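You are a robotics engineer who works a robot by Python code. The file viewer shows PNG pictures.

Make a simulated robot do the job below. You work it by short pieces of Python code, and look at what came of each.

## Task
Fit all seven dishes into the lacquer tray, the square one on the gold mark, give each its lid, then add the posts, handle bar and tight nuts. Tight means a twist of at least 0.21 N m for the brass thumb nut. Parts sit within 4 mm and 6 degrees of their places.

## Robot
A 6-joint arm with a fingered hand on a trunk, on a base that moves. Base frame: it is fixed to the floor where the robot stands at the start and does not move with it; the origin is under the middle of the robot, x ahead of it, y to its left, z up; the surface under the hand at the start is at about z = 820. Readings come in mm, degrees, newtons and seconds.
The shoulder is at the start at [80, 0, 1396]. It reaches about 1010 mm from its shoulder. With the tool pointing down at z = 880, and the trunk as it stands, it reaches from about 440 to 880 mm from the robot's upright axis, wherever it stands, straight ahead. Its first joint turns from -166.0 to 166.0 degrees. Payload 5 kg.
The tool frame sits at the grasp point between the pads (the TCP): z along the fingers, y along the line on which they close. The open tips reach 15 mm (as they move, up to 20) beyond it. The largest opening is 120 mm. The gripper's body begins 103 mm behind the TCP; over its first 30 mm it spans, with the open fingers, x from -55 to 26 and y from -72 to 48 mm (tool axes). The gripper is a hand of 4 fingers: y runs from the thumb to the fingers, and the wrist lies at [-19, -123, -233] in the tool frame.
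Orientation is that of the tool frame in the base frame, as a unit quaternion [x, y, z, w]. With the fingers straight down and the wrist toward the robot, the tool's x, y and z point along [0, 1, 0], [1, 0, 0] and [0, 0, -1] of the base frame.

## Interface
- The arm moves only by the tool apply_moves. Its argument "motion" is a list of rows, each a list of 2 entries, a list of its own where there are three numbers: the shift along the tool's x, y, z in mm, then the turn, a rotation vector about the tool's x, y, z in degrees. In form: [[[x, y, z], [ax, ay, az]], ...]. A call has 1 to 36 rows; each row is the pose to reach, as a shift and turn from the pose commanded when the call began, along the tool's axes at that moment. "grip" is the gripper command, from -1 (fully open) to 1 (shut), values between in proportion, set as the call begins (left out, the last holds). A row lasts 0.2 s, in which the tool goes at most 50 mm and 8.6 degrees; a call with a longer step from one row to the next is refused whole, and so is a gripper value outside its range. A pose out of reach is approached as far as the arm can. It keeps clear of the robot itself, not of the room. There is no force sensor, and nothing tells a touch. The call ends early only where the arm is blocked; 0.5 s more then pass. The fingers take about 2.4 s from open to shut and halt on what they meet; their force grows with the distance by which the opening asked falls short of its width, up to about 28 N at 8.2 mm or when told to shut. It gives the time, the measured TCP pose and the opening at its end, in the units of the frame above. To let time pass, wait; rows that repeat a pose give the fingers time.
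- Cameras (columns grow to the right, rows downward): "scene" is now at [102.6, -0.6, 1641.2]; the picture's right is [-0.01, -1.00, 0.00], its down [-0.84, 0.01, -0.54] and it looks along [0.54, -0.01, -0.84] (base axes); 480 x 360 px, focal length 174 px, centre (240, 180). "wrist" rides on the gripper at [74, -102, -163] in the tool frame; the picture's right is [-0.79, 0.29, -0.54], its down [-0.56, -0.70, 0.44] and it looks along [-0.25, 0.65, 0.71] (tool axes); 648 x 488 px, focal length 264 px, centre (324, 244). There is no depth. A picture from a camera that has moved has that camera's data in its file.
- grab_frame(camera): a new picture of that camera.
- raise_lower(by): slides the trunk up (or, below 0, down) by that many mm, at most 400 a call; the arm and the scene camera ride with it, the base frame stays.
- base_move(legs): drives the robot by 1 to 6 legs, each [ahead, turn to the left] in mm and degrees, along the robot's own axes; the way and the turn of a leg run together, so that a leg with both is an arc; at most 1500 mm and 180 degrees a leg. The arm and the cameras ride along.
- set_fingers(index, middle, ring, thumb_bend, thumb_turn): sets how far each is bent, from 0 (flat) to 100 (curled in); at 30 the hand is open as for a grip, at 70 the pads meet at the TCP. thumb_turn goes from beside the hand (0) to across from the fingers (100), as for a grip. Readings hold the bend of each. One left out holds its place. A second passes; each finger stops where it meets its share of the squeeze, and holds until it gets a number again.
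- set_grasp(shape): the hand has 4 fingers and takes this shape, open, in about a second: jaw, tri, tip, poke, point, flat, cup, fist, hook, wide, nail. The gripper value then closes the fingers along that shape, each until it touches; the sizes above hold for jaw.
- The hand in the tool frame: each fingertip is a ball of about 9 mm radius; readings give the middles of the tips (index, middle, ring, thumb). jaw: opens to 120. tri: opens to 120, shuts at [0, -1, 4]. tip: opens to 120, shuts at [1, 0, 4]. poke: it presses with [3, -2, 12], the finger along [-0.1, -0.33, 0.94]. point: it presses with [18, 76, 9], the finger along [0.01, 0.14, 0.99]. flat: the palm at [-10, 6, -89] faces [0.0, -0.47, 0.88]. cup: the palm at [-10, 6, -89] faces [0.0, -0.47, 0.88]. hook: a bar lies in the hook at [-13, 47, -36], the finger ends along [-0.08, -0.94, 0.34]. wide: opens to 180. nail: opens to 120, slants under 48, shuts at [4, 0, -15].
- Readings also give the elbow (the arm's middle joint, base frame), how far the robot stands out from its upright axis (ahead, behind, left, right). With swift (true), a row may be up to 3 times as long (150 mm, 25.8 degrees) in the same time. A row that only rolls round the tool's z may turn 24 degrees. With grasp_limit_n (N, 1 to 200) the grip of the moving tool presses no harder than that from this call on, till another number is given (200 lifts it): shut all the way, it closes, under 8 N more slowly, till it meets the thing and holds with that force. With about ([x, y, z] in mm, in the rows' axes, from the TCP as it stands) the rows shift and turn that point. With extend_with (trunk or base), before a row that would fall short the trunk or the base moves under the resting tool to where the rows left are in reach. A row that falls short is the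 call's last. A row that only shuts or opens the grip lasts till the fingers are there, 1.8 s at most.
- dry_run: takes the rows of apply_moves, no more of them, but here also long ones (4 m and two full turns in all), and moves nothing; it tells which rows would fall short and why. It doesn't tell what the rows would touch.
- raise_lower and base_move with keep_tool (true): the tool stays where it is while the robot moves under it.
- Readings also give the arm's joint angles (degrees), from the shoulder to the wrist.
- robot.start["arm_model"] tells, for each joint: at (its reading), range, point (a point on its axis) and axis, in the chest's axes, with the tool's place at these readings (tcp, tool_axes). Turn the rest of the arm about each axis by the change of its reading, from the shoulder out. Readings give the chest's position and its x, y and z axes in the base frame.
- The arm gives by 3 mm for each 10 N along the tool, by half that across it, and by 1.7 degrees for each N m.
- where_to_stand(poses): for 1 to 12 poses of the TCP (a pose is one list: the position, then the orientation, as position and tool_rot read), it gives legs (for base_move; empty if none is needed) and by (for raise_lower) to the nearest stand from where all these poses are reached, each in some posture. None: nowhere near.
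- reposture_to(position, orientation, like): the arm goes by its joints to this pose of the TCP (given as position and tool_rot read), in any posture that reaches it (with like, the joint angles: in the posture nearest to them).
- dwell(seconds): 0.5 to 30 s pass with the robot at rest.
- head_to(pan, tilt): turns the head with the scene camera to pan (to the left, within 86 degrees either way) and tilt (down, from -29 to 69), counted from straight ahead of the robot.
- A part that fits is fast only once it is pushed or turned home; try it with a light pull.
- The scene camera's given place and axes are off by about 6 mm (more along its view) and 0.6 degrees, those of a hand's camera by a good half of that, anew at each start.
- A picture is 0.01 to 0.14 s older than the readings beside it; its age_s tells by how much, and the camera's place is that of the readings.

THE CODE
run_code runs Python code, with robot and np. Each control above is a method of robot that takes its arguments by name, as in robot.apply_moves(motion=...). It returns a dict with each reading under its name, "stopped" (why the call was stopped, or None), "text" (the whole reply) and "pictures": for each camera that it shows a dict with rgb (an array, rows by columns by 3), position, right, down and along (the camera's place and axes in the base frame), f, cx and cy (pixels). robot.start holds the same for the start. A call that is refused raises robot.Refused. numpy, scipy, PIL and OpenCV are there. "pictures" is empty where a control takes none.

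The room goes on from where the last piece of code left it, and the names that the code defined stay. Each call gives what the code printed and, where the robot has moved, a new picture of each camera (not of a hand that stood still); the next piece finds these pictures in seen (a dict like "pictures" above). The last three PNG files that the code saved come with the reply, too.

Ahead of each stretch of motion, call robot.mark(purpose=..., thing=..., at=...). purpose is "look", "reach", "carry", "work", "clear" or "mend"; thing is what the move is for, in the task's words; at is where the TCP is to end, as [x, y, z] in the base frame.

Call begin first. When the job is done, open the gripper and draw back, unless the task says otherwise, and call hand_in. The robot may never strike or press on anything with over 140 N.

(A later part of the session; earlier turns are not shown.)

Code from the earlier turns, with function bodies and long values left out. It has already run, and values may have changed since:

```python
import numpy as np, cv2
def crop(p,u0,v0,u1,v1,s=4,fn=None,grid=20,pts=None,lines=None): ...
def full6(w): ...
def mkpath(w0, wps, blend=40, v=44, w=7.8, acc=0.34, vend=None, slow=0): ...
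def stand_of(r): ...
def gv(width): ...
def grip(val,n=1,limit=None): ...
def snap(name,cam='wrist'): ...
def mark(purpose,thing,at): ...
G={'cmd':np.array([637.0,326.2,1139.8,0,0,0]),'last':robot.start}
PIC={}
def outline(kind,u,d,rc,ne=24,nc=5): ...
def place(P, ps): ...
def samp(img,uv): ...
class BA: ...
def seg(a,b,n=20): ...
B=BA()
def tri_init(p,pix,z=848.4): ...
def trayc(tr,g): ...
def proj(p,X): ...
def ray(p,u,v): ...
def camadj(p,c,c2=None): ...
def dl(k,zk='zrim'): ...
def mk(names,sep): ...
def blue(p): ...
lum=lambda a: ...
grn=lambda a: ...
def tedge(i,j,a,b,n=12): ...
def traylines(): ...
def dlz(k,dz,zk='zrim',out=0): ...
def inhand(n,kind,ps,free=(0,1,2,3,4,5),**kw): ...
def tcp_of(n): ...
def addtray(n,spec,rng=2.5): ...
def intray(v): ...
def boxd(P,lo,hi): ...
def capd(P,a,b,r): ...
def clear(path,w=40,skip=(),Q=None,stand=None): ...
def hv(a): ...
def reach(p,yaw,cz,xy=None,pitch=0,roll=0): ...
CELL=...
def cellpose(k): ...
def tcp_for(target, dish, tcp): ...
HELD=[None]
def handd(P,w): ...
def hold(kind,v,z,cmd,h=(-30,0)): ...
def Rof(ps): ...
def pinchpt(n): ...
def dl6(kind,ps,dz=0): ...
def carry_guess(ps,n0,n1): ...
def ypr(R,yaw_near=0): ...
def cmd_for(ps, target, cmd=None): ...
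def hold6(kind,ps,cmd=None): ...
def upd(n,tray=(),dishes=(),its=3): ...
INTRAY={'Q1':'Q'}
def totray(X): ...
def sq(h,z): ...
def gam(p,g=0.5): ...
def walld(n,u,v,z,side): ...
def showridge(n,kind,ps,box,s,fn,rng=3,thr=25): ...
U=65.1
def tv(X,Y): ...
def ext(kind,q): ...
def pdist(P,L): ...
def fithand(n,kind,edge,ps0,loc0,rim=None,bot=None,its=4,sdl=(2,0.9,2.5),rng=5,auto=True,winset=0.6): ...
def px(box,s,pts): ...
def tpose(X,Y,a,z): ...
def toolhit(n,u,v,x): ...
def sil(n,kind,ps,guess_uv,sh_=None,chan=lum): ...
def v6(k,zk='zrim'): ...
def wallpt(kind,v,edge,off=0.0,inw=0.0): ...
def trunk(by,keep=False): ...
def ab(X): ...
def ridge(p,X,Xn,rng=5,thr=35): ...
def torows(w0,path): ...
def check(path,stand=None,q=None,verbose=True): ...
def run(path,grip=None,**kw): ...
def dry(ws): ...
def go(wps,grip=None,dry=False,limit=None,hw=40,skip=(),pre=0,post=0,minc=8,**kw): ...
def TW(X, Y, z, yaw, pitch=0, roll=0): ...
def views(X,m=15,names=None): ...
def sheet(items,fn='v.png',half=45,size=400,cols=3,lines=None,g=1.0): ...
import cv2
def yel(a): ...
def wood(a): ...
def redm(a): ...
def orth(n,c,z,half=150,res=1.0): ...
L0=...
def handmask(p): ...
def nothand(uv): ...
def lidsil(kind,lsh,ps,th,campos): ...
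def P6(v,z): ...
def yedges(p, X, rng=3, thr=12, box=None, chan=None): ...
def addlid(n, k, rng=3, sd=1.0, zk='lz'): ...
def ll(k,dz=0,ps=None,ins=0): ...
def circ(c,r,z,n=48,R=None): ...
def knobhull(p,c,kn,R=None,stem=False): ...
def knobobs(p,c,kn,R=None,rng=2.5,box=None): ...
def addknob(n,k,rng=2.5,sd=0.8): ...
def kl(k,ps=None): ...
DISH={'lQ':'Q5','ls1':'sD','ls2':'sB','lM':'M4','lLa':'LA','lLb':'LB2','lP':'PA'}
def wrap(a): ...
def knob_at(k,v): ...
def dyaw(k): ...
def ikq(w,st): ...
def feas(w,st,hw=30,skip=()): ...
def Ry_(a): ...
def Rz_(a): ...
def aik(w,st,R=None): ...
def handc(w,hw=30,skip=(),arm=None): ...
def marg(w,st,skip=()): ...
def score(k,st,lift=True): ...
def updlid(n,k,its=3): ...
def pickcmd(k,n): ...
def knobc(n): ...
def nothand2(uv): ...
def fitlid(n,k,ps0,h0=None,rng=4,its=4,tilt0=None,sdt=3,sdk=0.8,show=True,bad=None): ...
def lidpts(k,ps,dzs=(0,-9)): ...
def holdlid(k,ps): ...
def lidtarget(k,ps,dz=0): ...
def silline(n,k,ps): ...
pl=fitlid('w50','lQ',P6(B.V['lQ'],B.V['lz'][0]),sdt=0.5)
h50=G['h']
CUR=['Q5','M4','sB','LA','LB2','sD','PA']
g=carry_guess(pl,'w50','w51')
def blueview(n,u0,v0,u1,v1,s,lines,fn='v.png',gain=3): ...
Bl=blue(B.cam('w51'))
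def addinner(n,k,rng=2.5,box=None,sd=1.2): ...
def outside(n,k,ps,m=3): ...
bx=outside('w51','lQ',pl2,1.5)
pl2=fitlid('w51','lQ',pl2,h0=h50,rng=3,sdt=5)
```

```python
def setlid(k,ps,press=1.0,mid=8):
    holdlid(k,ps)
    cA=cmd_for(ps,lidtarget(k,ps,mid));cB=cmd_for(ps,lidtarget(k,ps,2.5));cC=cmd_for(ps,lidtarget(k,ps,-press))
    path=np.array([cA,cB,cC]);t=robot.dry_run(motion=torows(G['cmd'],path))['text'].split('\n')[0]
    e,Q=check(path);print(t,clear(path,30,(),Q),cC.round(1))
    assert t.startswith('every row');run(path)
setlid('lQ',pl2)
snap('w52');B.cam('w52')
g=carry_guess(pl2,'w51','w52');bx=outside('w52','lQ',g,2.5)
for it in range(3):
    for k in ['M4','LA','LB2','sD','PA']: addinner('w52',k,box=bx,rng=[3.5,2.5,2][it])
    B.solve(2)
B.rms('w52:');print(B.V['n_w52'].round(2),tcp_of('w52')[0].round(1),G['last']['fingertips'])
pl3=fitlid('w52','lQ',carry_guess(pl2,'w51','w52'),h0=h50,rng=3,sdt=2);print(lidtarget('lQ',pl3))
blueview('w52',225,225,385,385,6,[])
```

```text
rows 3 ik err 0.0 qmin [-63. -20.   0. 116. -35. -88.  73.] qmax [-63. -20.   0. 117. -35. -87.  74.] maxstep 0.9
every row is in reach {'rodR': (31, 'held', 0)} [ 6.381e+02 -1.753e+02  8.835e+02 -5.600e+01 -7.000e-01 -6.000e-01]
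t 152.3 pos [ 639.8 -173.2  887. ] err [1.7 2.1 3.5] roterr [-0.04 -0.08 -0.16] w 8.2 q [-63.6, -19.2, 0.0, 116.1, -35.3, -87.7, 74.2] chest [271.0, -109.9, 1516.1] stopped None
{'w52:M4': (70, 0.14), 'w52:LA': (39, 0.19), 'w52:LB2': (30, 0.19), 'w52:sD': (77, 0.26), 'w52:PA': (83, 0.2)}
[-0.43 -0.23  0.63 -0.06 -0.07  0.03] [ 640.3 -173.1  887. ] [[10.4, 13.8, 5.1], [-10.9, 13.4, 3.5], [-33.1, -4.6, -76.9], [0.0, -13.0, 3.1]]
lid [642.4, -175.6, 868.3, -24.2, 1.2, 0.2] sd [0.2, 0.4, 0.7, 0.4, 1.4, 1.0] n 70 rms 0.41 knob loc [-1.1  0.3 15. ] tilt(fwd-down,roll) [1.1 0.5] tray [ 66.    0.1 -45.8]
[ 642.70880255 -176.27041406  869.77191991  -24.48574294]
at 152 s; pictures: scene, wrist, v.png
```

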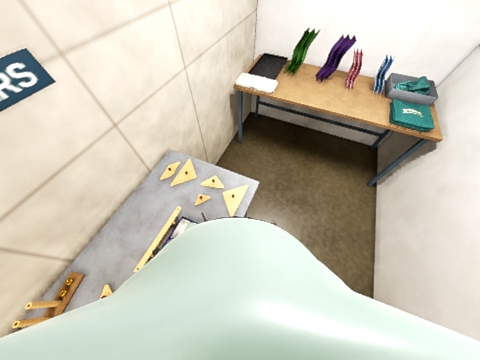

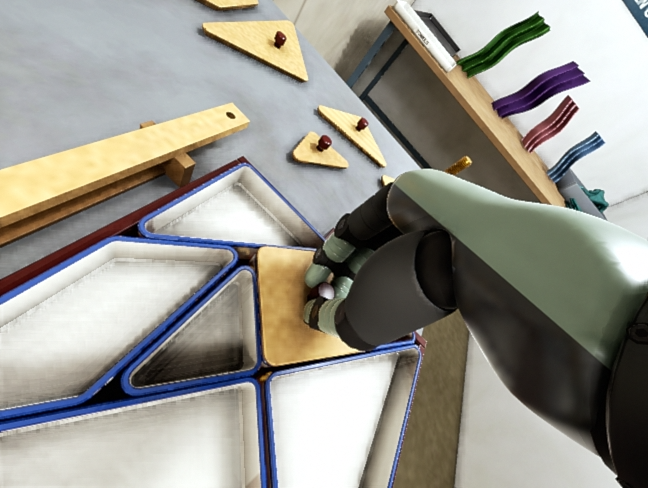

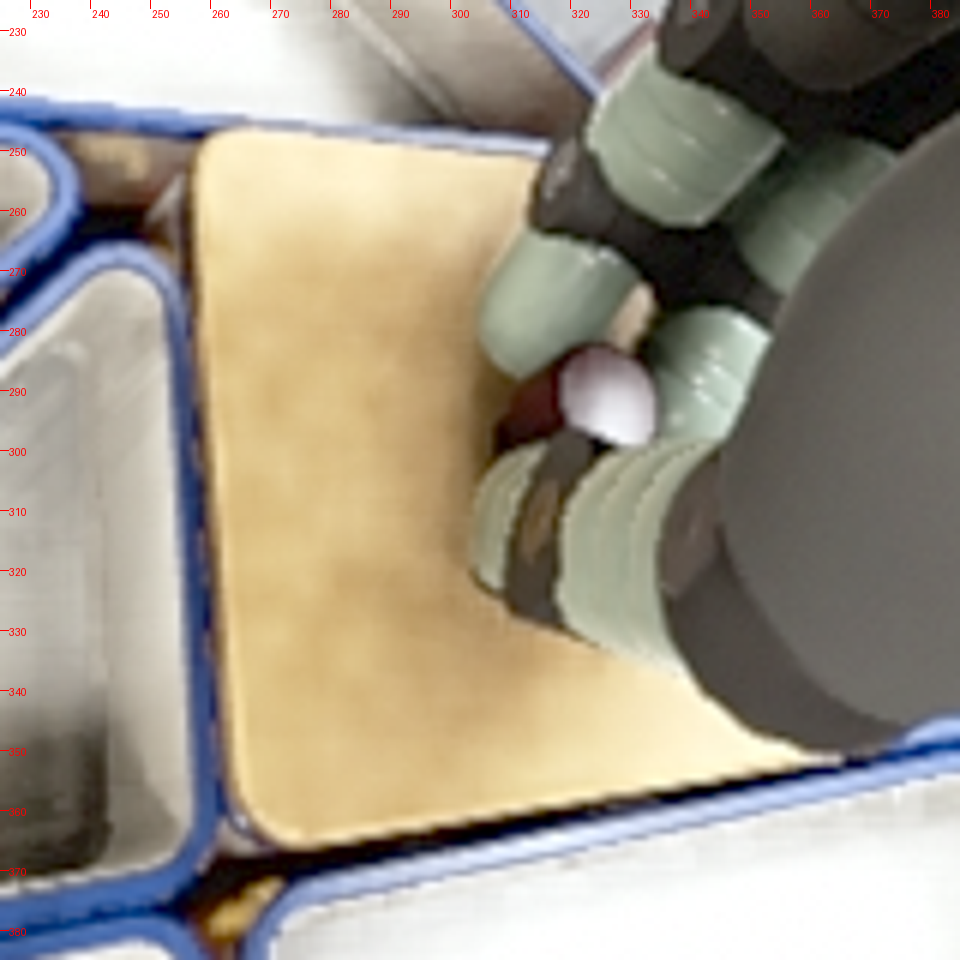

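```python
mark('work','square lid',[640,-174,885])
run(np.array([G['cmd']+[0,0,-3,0,0,0]]))
snap('w53');B.cam('w53')
def reg(n,ks,bx=None,its=3):
    B.cam(n)
    for it in range(its):
        for k in ks: addinner(n,k,box=bx,rng=[3.5,2.5,2][it])
        B.solve(2,free=['n_'+n] if it<its-1 else None)
    B.rms(n+':');print('noise',B.V['n_'+n].round(2),'tcp',tcp_of(n)[0].round(1),'err',(tcp_of(n)[0]-G['cmd'][:3]).round(1))
reg('w53',['M4','LA','LB2','sD','PA'],outside('w53','lQ',pl3,2.5))
pl4=fitlid('w53','lQ',carry_guess(pl3,'w52','w53'),h0=h50,rng=3,sdt=2,tilt0=np.zeros(2));print(lidtarget('lQ',pl4))
blueview('w53',225,225,385,385,6,[])
```

```text
t 152.8 pos [ 641.  -173.1  887.2] err [2.9 2.2 6.7] roterr [-0.2  -0.37 -0.27] w 8.2 q [-63.7, -19.3, 0.0, 115.9, -35.5, -87.5, 74.5] chest [269.9, -109.1, 1515.4] stopped None
{'w53:M4': (69, 0.14), 'w53:LA': (38, 0.15), 'w53:LB2': (30, 0.17), 'w53:sD': (76, 0.32), 'w53:PA': (83, 0.22)}
noise [ 0.88 -0.19  0.46 -0.02  0.01  0.02] tcp [ 640.3 -172.8  886.1] err [2.1 2.5 5.7]
lid [642.6, -175.5, 867.7, -24.5, 0.3, -0.1] sd [0.2, 0.4, 0.8, 0.4, 1.4, 1.1] n 70 rms 0.4 knob loc [-1.1  0.6 14.8] tilt(fwd-down,roll) [0.2 0.2] tray [ 66.    0.2 -46.1]
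[ 642.76978567 -176.18688693  869.78240591  -24.47259611]
at 153 s; pictures: scene, wrist, v.png
```

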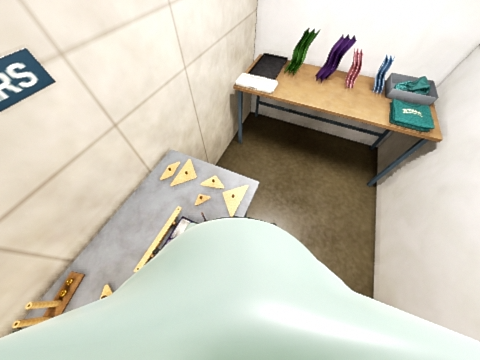

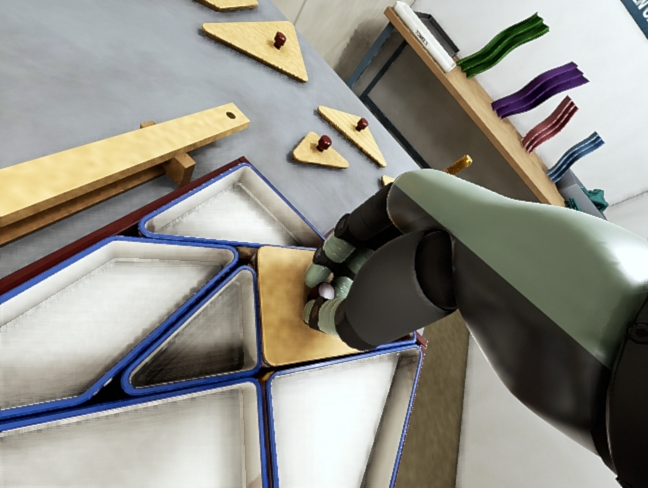

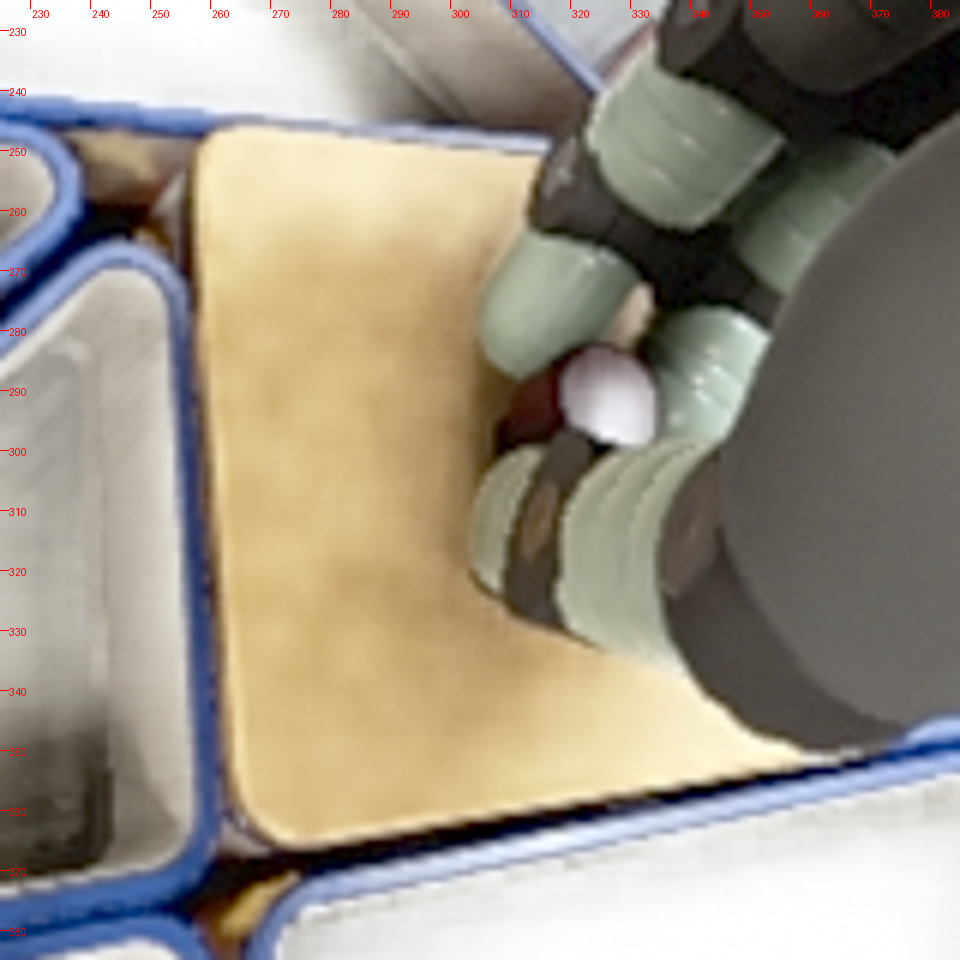

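```python
ZSEAT=868.1
def lidtarget(k,ps,dz=0):
    v=B.V[DISH[k]];m={'lQ':90,'lP':180}.get(k,360)
    return np.array([v[0],v[1],ZSEAT+dz,ps[3]+(v[2]-ps[3]+m/2)%m-m/2])
SEAT={'lQ':pl4}
def release(thing,w=32,up=0):
    mark('clear',thing,G['cmd'][:3]+[0,0,40]);grip(gv(w),n=1);HELD[0]=None
release('square lid')
a=knob_at('ls1',B.V['ls1']);w=full6([a[0]-2.5,a[1]-1,872,-16]);c0=G['cmd'].copy()
path=go([c0+[0,0,50,0,0,0],w+[0,0,50,0,0,0],w],dry=True);print(path.round(0))
```

```text
t 154.5 pos [ 639.9 -173.6  884. ] err [1.8 1.7 3.5] roterr [-0.2  -0.37 -0.27] w 38.2 q [-63.7, -19.3, 0.0, 115.8, -35.5, -87.2, 74.6] chest [270.1, -109.0, 1515.3] stopped None
rows 15 ik err 0.0 qmin [-102.  -20.    0.   67.  -37.  -99.   71.] qmax [-63.  22.   0. 122. -35. -80.  78.] maxstep 8.2
clear {'rodL': (36, 'palm', 6), 'rodR': (36, 'fing', 0)} every row is in reach
[[ 638. -175.  891.  -56.   -1.   -1.]
 [ 638. -173.  915.  -56.   -1.   -1.]
 [ 645. -141.  930.  -53.   -1.   -1.]
 [ 654.  -99.  929.  -49.   -1.   -0.]
 [ 662.  -57.  928.  -45.   -1.   -0.]
 [ 671.  -15.  927.  -41.   -0.   -0.]
 [ 679.   27.  927.  -38.   -0.   -0.]
 [ 688.   69.  926.  -34.   -0.   -0.]
 [ 696.  111.  925.  -30.   -0.   -0.]
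 [ 705.  153.  924.  -26.   -0.   -0.]
 [ 713.  195.  923.  -22.   -0.   -0.]
 [ 722.  237.  922.  -19.   -0.   -0.]
 [ 727.  266.  904.  -16.   -0.   -0.]
 [ 728.  266.  881.  -16.    0.    0.]
 [ 728.  266.  872.  -16.    0.    0.]]
at 155 s; pictures: scene, wrist
```

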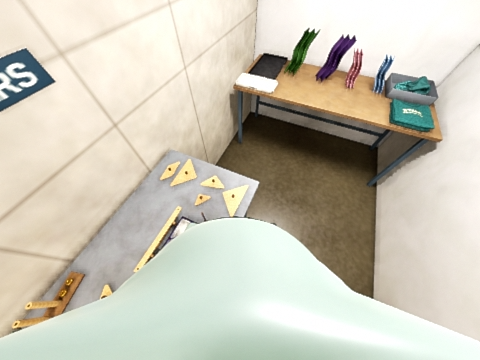

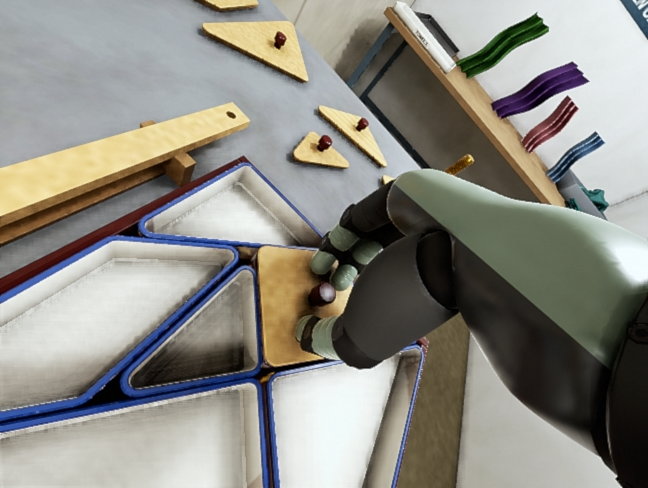

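```python
mark('reach','small lid',[*a,848])
go([c0+[0,0,50,0,0,0],[715,40,935,-36],w+[0,0,50,0,0,0],w],blend=[40,80,40])
snap('w54');B.cam('w54');updlid('w54','ls1')
crop(B.cam('w54'),200,230,420,450,4,'v.png',lines=[ll('ls1')]+kl('ls1'))
print(pickcmd('ls1','w54'))
```

```text
rows 15 ik err 0.0 qmin [-102.  -20.    0.   67.  -37.  -98.   71.] qmax [-63.  22.   0. 122. -35. -80.  78.] maxstep 8.0
clear {'rodL': (62, 'palm', 6), 'rodR': (36, 'fing', 0)} every row is in reach
t 158.2 pos [730.1 267.6 870.2] err [ 2.5  1.1 -1.8] roterr [-0.32  0.05 -0.42] w 32.7 q [-102.1, 22.1, 0.0, 66.2, -36.2, -79.5, 78.4] chest [270.7, -108.8, 1514.7] stopped None
{'w54:ls1': (16, 0.11)}
ls1 [ 733.8  271.2 -134.9] lz [829.6   5. ] noise [-0.13 -0.2   0.01  0.03 -0.02  0.02] tcp [730.9 267.1 870.7] cmd [727.6 266.5 872.  -16.    0.    0. ]
[725.53542109 267.17957458 849.93796043 -16.           0.
   0.        ]
at 158 s; pictures: scene, wrist, v.png
```

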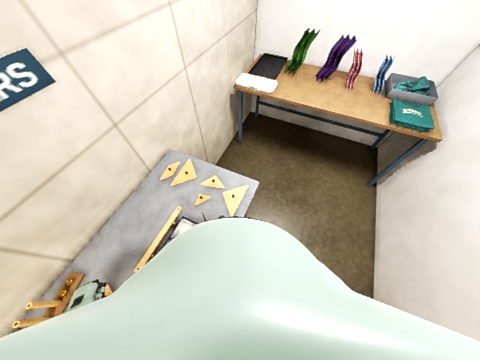

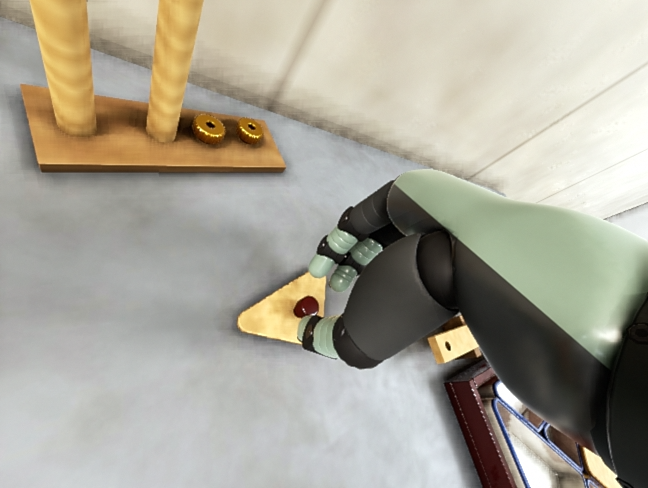

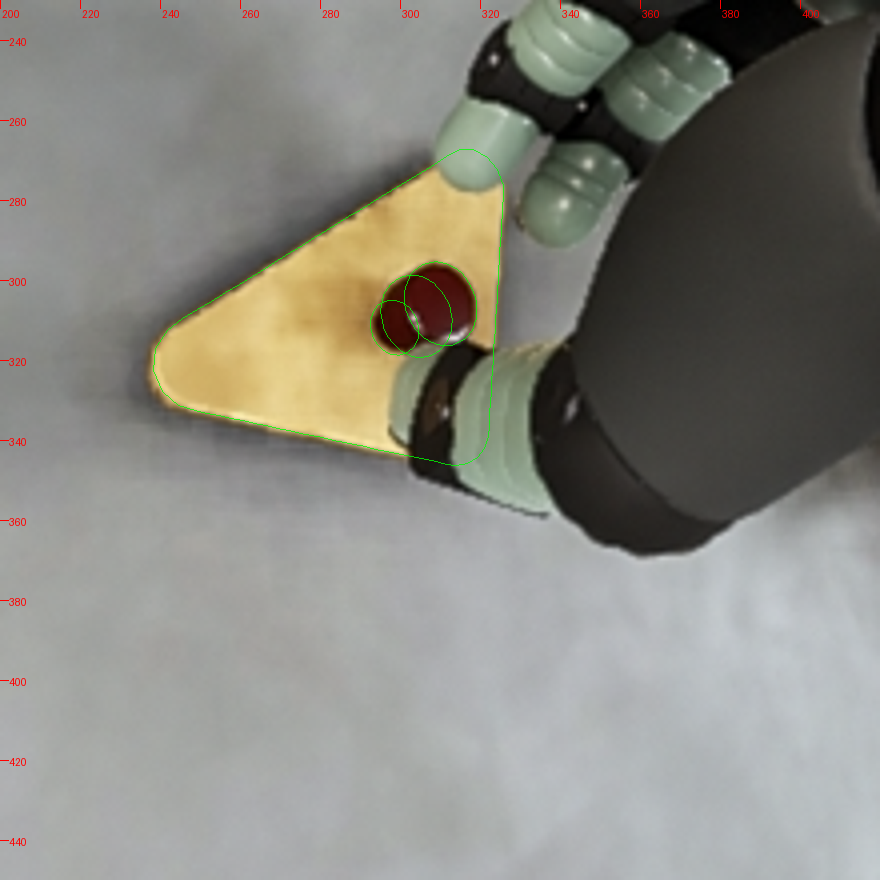

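```python
def pickcmd(k,n):
    c=G['cmd'].copy();want=np.r_[knob_at(k,B.V[k])-2.5*hv(c[3]),B.V['lz'][0]+14.7+4.0]
    c[:3]+=want-tcp_of(n)[0];return c
def picklid(k,n,n2):
    go([pickcmd(k,n)],v=60);grip(1,n=2,limit=14);snap(n2);B.cam(n2);print(G['last']['fingertips'])
    ps=fitlid(n2,k,P6(B.V[k],B.V['lz'][0]),sdt=0.7);holdlid(k,ps);return ps,G['h']
pl,h0=picklid('ls1','w54','w55')
crop(B.cam('w55'),220,230,400,380,5,'v.png',lines=[silline('w55','ls1',pl)])
c0=G['cmd'].copy();c=cmd_for(pl,lidtarget('ls1',pl,15));c[4:]=0;c[2]-=2;print(c)
wps=[c0+[0,0,75,0,0,0],[712,60,928,-30],c+[0,0,28,0,0,0],c]
path=go(wps,dry=True,blend=[40,80,40]);print(path.round(0))
```

```text
rows 2 ik err 0.0 qmin [-103.   22.    0.   63.  -37.  -78.   79.] qmax [-102.   22.    0.   65.  -36.  -77.   81.] maxstep 2.2
clear {} every row is in reach
t 159.0 pos [728.4 269.9 848.4] err [ 4.   2.4 -1.2] roterr [-0.16  0.02 -0.42] w 32.7 q [-102.5, 22.8, 0.0, 61.2, -36.8, -76.3, 81.4] chest [270.9, -109.1, 1514.7] stopped None
t 161.1 pos [728.3 269.7 848.5] err [ 3.9  2.2 -1.1] roterr [-0.25 -0.05 -0.42] w 9.8 q [-102.5, 22.8, 0.0, 61.3, -36.8, -76.3, 81.4] chest [270.8, -109.1, 1514.7] stopped None
[[10.9, 8.4, 5.2], [-12.2, 12.4, 3.8], [-32.7, -6.9, -72.6], [-0.4, -15.1, 2.8]]
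lid [730.3, 269.3, 829.7, -139.6, -0.1, -0.1] sd [0.3, 0.4, 0.6, 0.7, 0.7, 0.7] n 33 rms 0.15 knob loc [ 0.5 -0.6 15. ] tilt(fwd-down,roll) [-0.1 -0. ] tray [-315.1  245.9 -161.3]
[650.44776059 -98.99696112 901.03127468 -35.24010879   0.
   0.        ]
rows 14 ik err 0.0 qmin [-103.  -19.    0.   65.  -36.  -94.   63.] qmax [-74.  22.   0. 122. -33. -78.  80.] maxstep 7.9
clear {'rodL': (58, 'palm', 7)} every row is in reach
[[724. 268. 859. -16.   0.   0.]
 [724. 268. 882. -16.   0.   0.]
 [724. 258. 915. -17.   0.   0.]
 [722. 220. 925. -19.   0.   0.]
 [719. 179. 926. -22.   0.   0.]
 [717. 138. 927. -25.   0.   0.]
 [713.  98. 927. -27.   0.   0.]
 [705.  57. 928. -29.   0.   0.]
 [695.  18. 928. -31.   0.   0.]
 [681. -21. 929. -33.   0.   0.]
 [666. -59. 929. -34.   0.   0.]
 [654. -90. 925. -35.   0.   0.]
 [650. -99. 909. -35.   0.   0.]
 [650. -99. 901. -35.   0.   0.]]
at 161 s; pictures: scene, wrist, v.png
```

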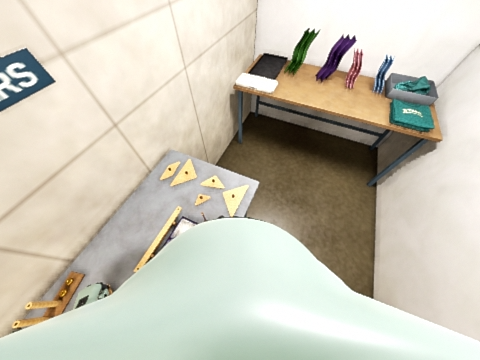

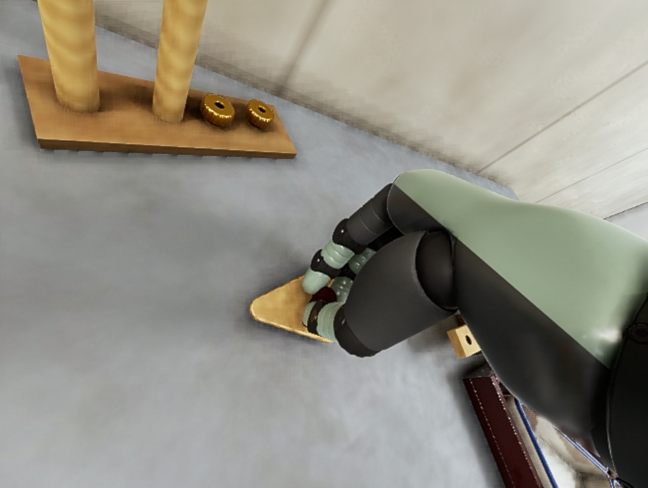

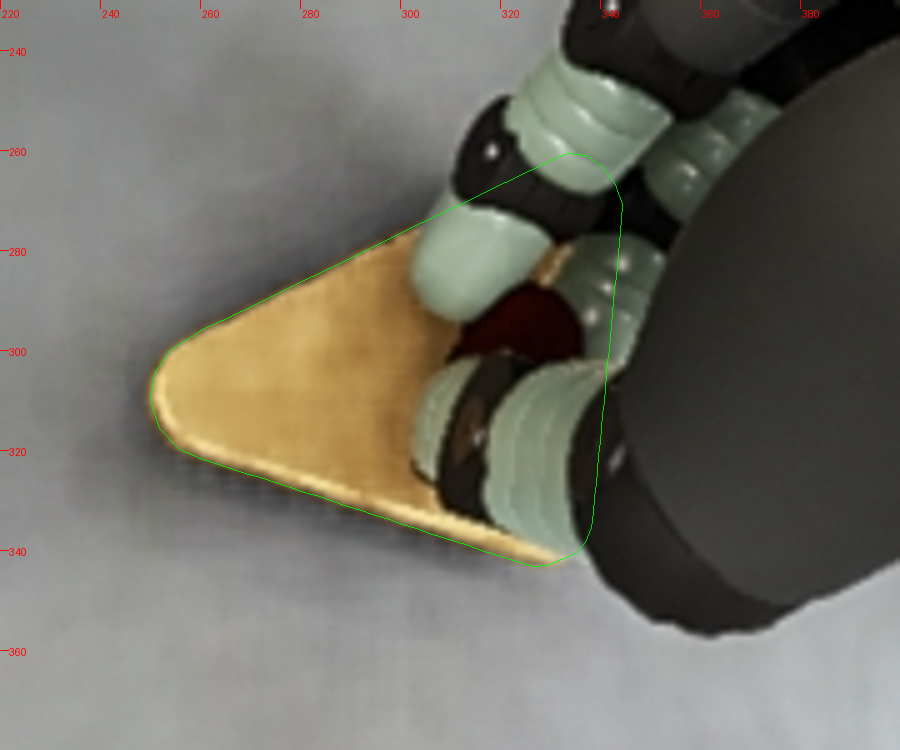

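```python
mark('carry','small lid',[652,-98,886])
go(wps,blend=[40,80,40])
def hover(k,n0,n,ps,h0,ks,lids=()):
    snap(n);B.cam(n);g=carry_guess(ps,n0,n);reg(n,ks,outside(n,k,g,3))
    p2=fitlid(n,k,carry_guess(ps,n0,n),h0=h0,rng=4,sdt=2.5);t=lidtarget(k,p2);print('target',t.round(1),'off',(p2[:4]-t).round(1))
    crop(B.cam(n),170,180,430,420,4,'v.png',lines=[silline(n,k,p2)]+[dl(d,'ztr') for d in ks]);return p2
pl2=hover('ls1','w55','w56',pl,h0,['M4','LA','LB2','sD','PA'])
```

```text
rows 14 ik err 0.0 qmin [-103.  -19.    0.   65.  -36.  -94.   63.] qmax [-74.  22.   0. 122. -33. -78.  80.] maxstep 7.9
clear {'rodL': (58, 'palm', 7)} every row is in reach
t 164.3 pos [653.3 -99.  903.2] err [ 2.9 -0.   2.2] roterr [-0.26 -0.    0.01] w 8.1 q [-73.7, -19.0, 0.0, 118.3, -33.5, -83.2, 64.2] chest [271.9, -109.4, 1515.9] stopped None
{'w56:M4': (38, 0.19), 'w56:LA': (28, 0.12), 'w56:LB2': (40, 0.17), 'w56:PA': (85, 0.14)}
noise [-0.25  0.32  1.07  0.02 -0.03 -0.04] tcp [653.6 -98.4 902.8] err [3.1 0.6 1.8]
lid [658.3, -98.8, 884.2, -157.1, -0.7, -0.6] sd [0.4, 0.6, 0.6, 0.8, 2.1, 2.5] n 33 rms 0.31 knob loc [ 1.4  0.5 15. ] tilt(fwd-down,roll) [-0.8 -0.2] tray [   0.5   43.2 -178.7]
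target [ 656.6  -99.2  868.1 -158.9] off [ 1.7  0.4 16.1  1.8]
at 164 s; pictures: scene, wrist, v.png
```

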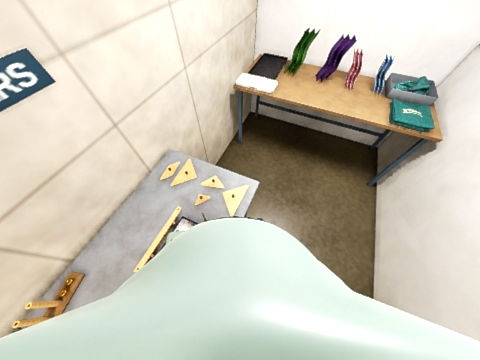

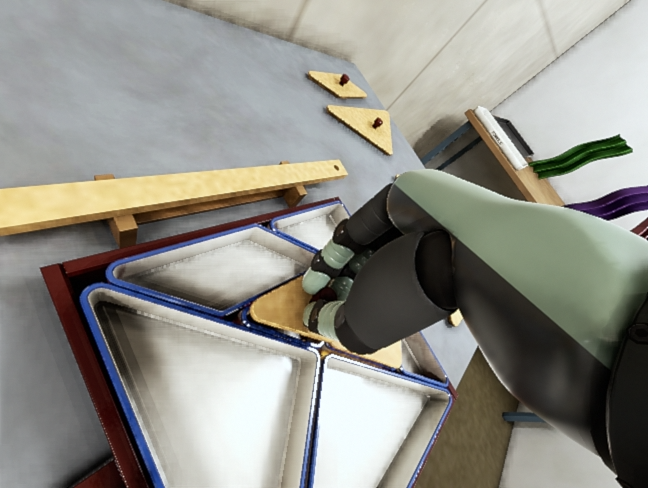

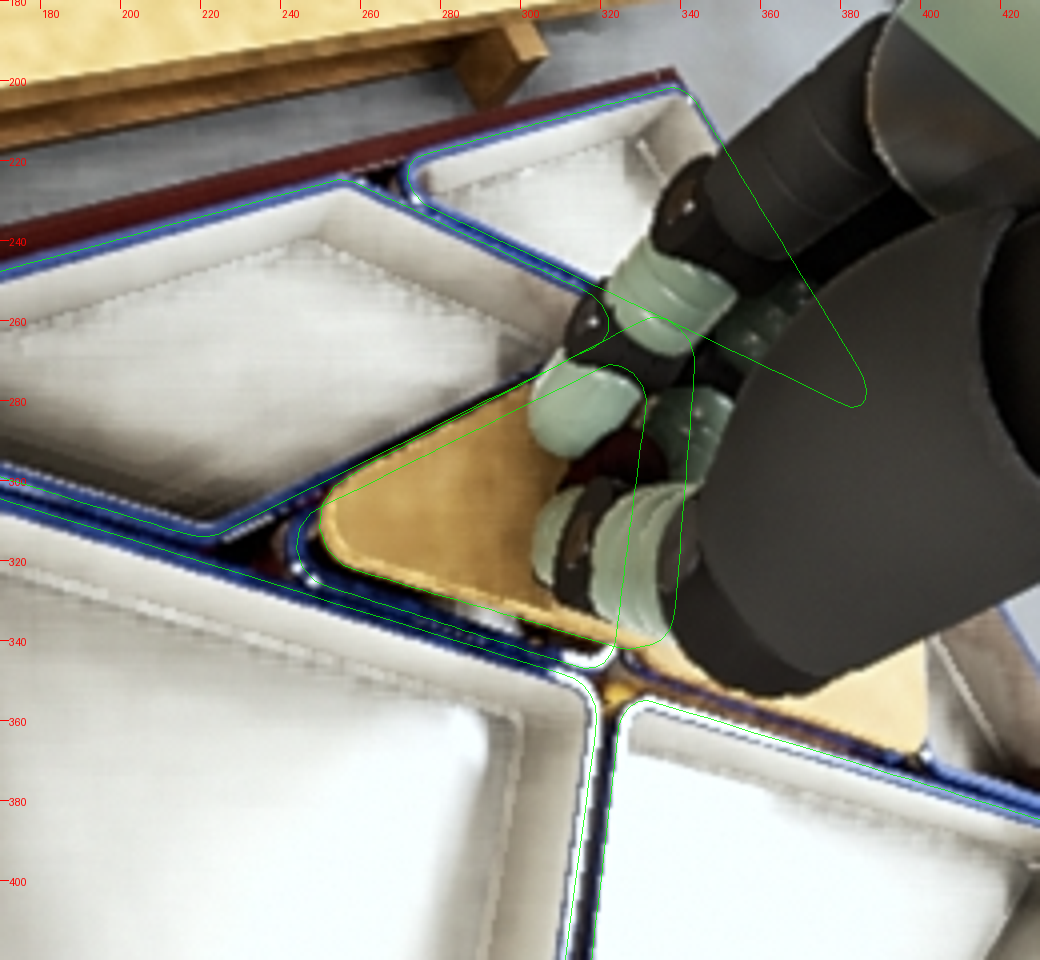

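```python
def setlid(k,ps,press=2.0,mid=8,off=(0,0),tilt=0.5):
    ps=ps.copy();ps[4:]*=tilt;holdlid(k,ps);d=np.r_[tv(*off)[:2],0,0]
    path=np.array([cmd_for(ps,lidtarget(k,ps,z)+d) for z in (mid,3,-press)]);t=robot.dry_run(motion=torows(G['cmd'],path))['text'].split('\n')[0]
    e,Q=check(path);print(t,clear(path,30,(),Q),path[-1].round(1))
    assert t.startswith('every row');run(path)
print(tv(-0.4,0.6))
setlid('ls1',pl2,off=(-0.4,0.6))
def seated(k,n0,n,ps,h0,ks):
    snap(n);B.cam(n);g=carry_guess(ps,n0,n);reg(n,ks,outside(n,k,g,3))
    p2=fitlid(n,k,carry_guess(ps,n0,n),h0=h0,rng=3,sdt=2.5);t=lidtarget(k,p2);print('target',t.round(1),'off',(p2[:4]-t).round(1))
    blueview(n,190,200,410,400,5,[]);return p2
pl3=seated('ls1','w56','w57',pl2,h0,['M4','LA','LB2','PA'])
```

```text
[0.41011672 0.59313091 0.        ]
rows 3 ik err 0.0 qmin [-74. -19.   0. 115. -34. -83.  67.] qmax [-74. -19.   0. 117. -34. -82.  68.] maxstep 0.8
every row is in reach {'rodL': (48, 'cam', 2)} [ 6.492e+02 -9.870e+01  8.830e+02 -3.700e+01 -4.000e-01  1.000e-01]
t 165.2 pos [652.1 -96.8 888.2] err [2.9 1.9 5.2] roterr [-0.13 -0.17  0.02] w 8.1 q [-74.3, -18.8, 0.0, 115.7, -33.9, -82.4, 67.6] chest [271.4, -109.7, 1516.0] stopped None
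{'w57:M4': (37, 0.16), 'w57:LA': (29, 0.1), 'w57:LB2': (36, 0.15), 'w57:PA': (86, 0.14)}
noise [ 0.15 -0.74  0.65  0.11  0.05 -0.04] tcp [651.7 -97.5 888. ] err [2.5 1.2 5. ]
lid [657.7, -96.7, 869.9, -158.0, 6.3, -2.0] sd [0.4, 0.8, 0.7, 0.9, 2.7, 3.4] n 33 rms 0.23 knob loc [ 2.1  0.2 15. ] tilt(fwd-down,roll) [2.2 6.3] tray [  -1.6   43.3 -179.7]
target [ 656.6  -99.2  868.1 -158.9] off [1.  2.4 1.8 0.9]
at 165 s; pictures: scene, wrist, v.png
```

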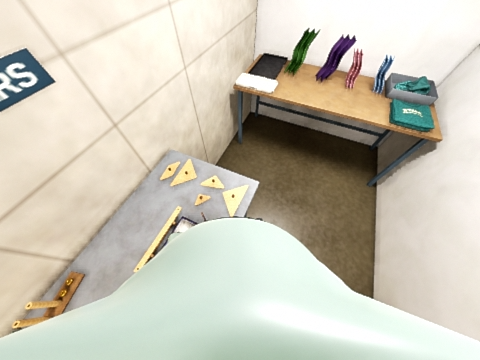

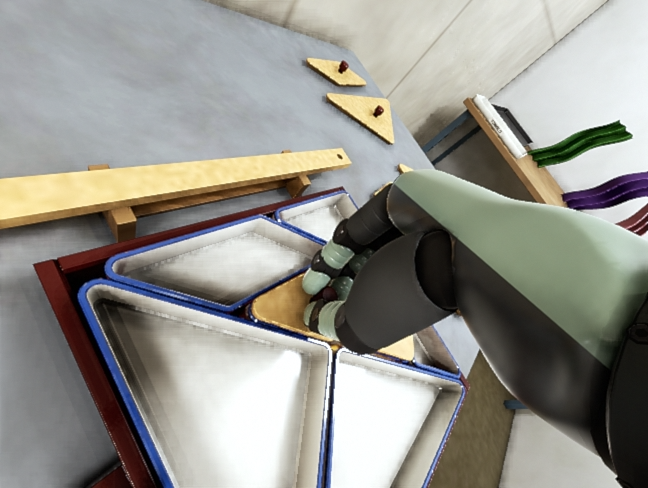

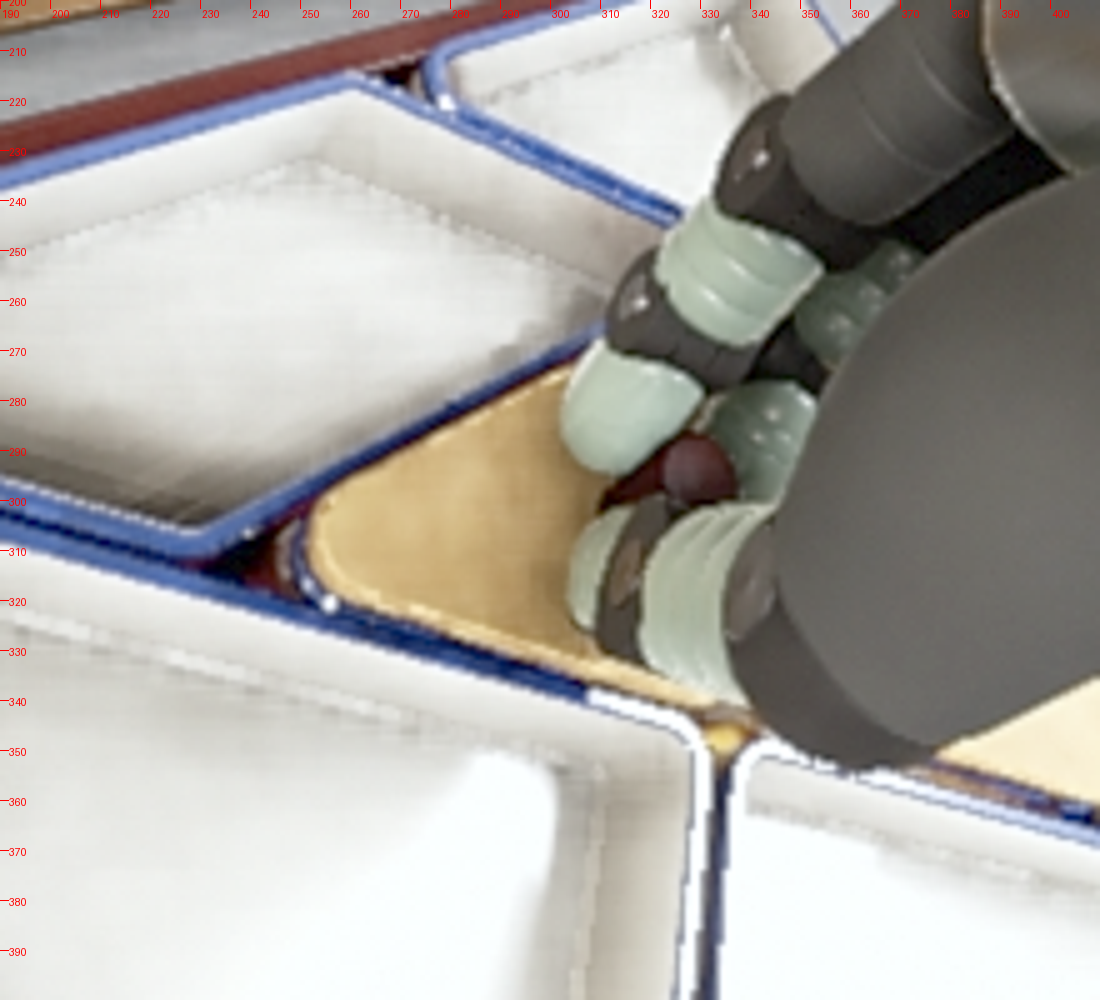

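```python
mark('work','small lid',[651,-99,886])
run(np.array([G['cmd']+[-1.0,-2.4,0.8,0,0,0],G['cmd']+[-1.0,-2.4,-1.0,0,0,0]]))
pl4=seated('ls1','w57','w58',pl3*[1,1,1,1,0.3,0.3],h0,['M4','LA','LB2','PA'])
```

```text
t 166.0 pos [649.8 -97.8 886.3] err [1.6 3.3 4.3] roterr [-0.18 -0.07  0.02] w 8.2 q [-74.2, -19.0, 0.0, 115.7, -33.9, -82.2, 67.6] chest [272.2, -109.3, 1515.9] stopped None
{'w58:M4': (39, 0.2), 'w58:LA': (40, 0.43), 'w58:LB2': (38, 0.18), 'w58:PA': (96, 0.19)}
noise [ 0.53 -0.05  0.   -0.03  0.06 -0.04] tcp [651.  -98.3 886.3] err [2.7 2.8 4.4]
lid [656.0, -99.0, 867.9, -158.1, 2.4, -1.2] sd [0.3, 0.6, 0.6, 0.8, 2.0, 2.6] n 33 rms 0.28 knob loc [ 1.3  0.1 14.9] tilt(fwd-down,roll) [0.5 2.6] tray [-1.000e-01  4.100e+01 -1.797e+02]
target [ 656.6  -99.1  868.1 -158.9] off [-0.6  0.2 -0.2  0.8]
at 166 s; pictures: scene, wrist, v.png
```

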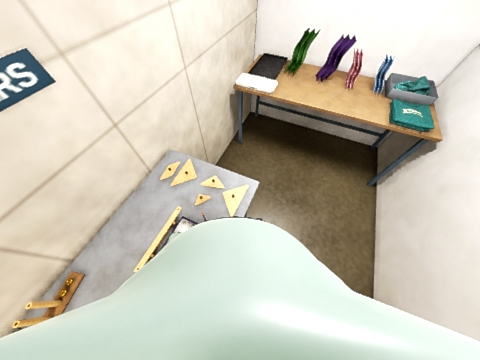

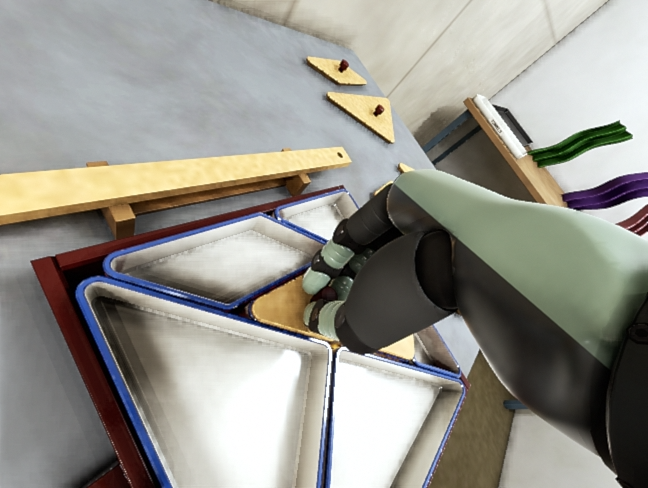

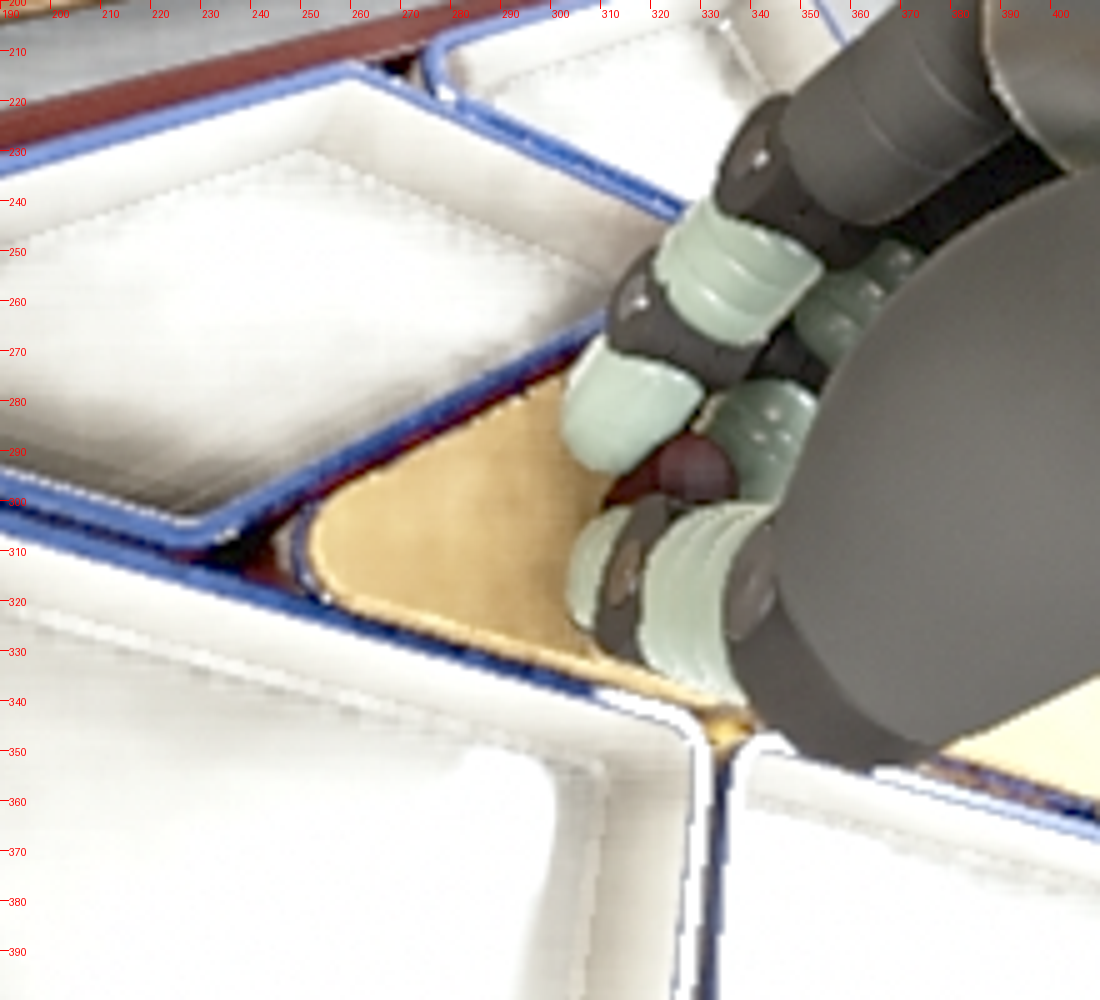

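```python
SEAT['ls1']=pl4
release('small lid',30)
st=stand_of(G['last'])
for k in ['ls2','lM','lLa']:
    a=knob_at(k,B.V[k]);b=knob_at(k,B.V[DISH[k]]);d=dyaw(k);print(k,a.round(0),b.round(0),round(d,1))
    for y in (range(-80,-39,8) if k=='ls2' else range(-90,16,15)):
        w1=full6([*a,848,y]);w2=full6([*b,886,y+d]);m1=marg(w1,st);m2=marg(w2,st)
        print('   ',y,round(y+d),[(round(m['over']),round(m['el']),round(m['jm']),round(m['arm']),round(handc(w))) for m,w in((m1,w1),(m2,w2))])
```

```text
t 167.6 pos [650.4 -99.4 884.3] err [2.2 1.7 2.3] roterr [-0.13  0.08  0.02] w 32.3 q [-74.2, -19.1, 0.0, 115.6, -33.8, -82.2, 67.7] chest [271.9, -109.3, 1515.9] stopped None
ls2 [ 823. -338.] [ 595. -233.] 125.4
    -80 45 [(-121, -63, 36, 54, 66), (-278, 122, 21, 99, 17)]
    -72 53 [(-131, -51, 40, 48, 57), (-269, 106, 17, 99, 21)]
    -64 61 [(-141, -41, 45, 42, 48), (-259, 89, 12, 99, 23)]
    -56 69 [(-149, -32, 50, 37, 41), (-249, 73, 8, 99, 24)]
    -48 77 [(-155, -25, 54, 32, 35), (-240, 58, 4, 99, 23)]
    -40 85 [(-159, -20, 57, 30, 33), (-231, 44, 0, 99, 21)]
lM [ 862. -464.] [ 737. -166.] 31.6
    -90 -58 [(-55, -161, 43, 71, 99), (-228, 20, 27, 99, 39)]
    -75 -43 [(-76, -135, 50, 61, 99), (-245, 37, 37, 99, 49)]
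    -60 -28 [(-90, -117, 57, 61, 99), (-257, 54, 37, 99, 51)]
    -45 -13 [(-97, -109, 63, 70, 99), (-263, 67, 36, 99, 46)]
    -30 2 [(-97, -111, 65, 85, 99), (-261, 72, 36, 99, 33)]
    -15 17 [(-89, -125, 63, 99, 99), (-253, 66, 38, 83, 24)]
    0 32 [(-74, -148, 58, 99, 99), (-239, 49, 41, 71, 18)]
    15 47 [(-53, -181, 52, 99, 99), (-220, 24, 33, 66, 17)]
lLa [ 699. -478.] [ 547. -143.] 1.8
    -90 -88 [(-161, -18, 40, 60, 74), (-286, 23, 0, 82, 76)]
    -75 -73 [(-176, 4, 49, 74, 79), (-301, 20, 8, 97, 58)]
    -60 -58 [(-185, 17, 53, 96, 55), (-315, 20, 18, 99, 47)]
    -45 -43 [(-186, 20, 52, 99, 51), (-328, 29, 23, 99, 56)]
    -30 -28 [(-181, 11, 53, 99, 70), (-337, 61, 21, 99, 78)]
    -15 -13 [(-169, -8, 53, 99, 99), (-342, 125, 20, 99, 99)]
    0 2 [(-151, -34, 45, 99, 99), (-343, 198, 20, 99, 97)]
    15 17 [(-129, -65, 37, 99, 99), (-339, 230, 21, 99, 98)]
at 168 s; pictures: scene, wrist
```

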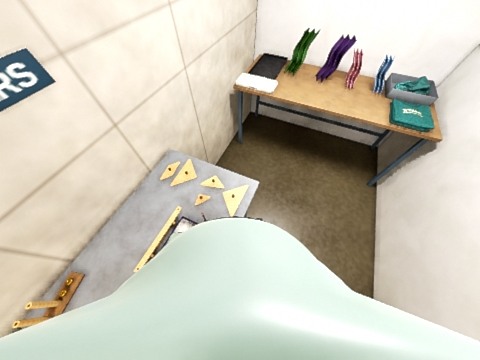

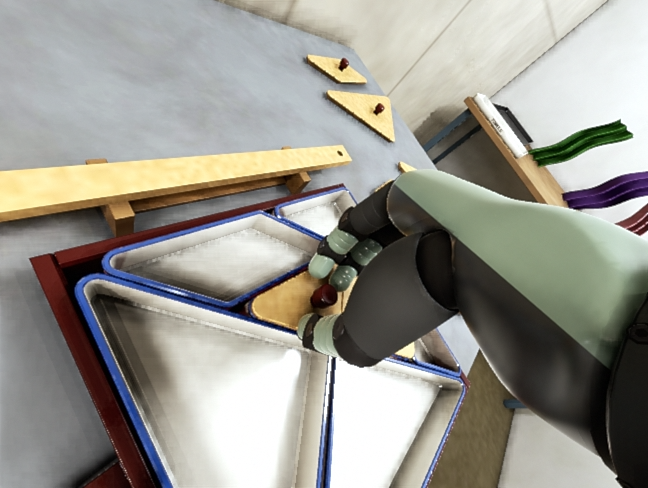

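```python
def pmarg(path,st=None):
    st=st or stand_of(G['last']);M=[marg(w,st) for w in path]
    print('over',round(max(m['over'] for m in M)),'el',round(max(m['el'] for m in M)),'jm',round(min(m['jm'] for m in M)),'arm',round(min(m['arm'] for m in M)),'n',len(path))
a=knob_at('ls2',B.V['ls2']);w=full6([a[0]-1.5,a[1]-1,871,-58]);c0=G['cmd'].copy()
wps=[c0+[0,0,52,0,0,0],[800,-170,940,-48],w+[0,0,55,0,0,0],w]
path=go(wps,dry=True,blend=[40,80,40]);pmarg(path)
b=knob_at('ls2',B.V['sB']);w1=full6([*a,848,-58]);w2=full6([*b,902,67.4])
for via in ([[815,-215,935,0],[720,-135,935,55],[612,-190,932,67]],[[810,-200,935,10],[690,-140,935,62]]):
    p2=mkpath(w1,[w1+[0,0,80,0,0,0],*via,w2+[0,0,28,0,0,0],w2],blend=60);pmarg(p2);print(clear(p2,20))
```

```text
rows 12 ik err 0.0 qmin [-74. -20.   0.  90. -34. -88.  48.] qmax [-33.   5.   0. 121. -27. -70.  67.] maxstep 5.7
clear {'rodL': (55, 'cam', 0), 'rodR': (46, 'palm', 7)} every row is in reach
over -164 el 39 jm 26 arm 56 n 12
over -154 el 77 jm 4 arm 46 n 23
{'rodR': (7, 'palm', 18)}
over -154 el 76 jm 5 arm 46 n 23
{'rodR': (7, 'palm', 19)}
at 168 s; pictures: scene, wrist
```

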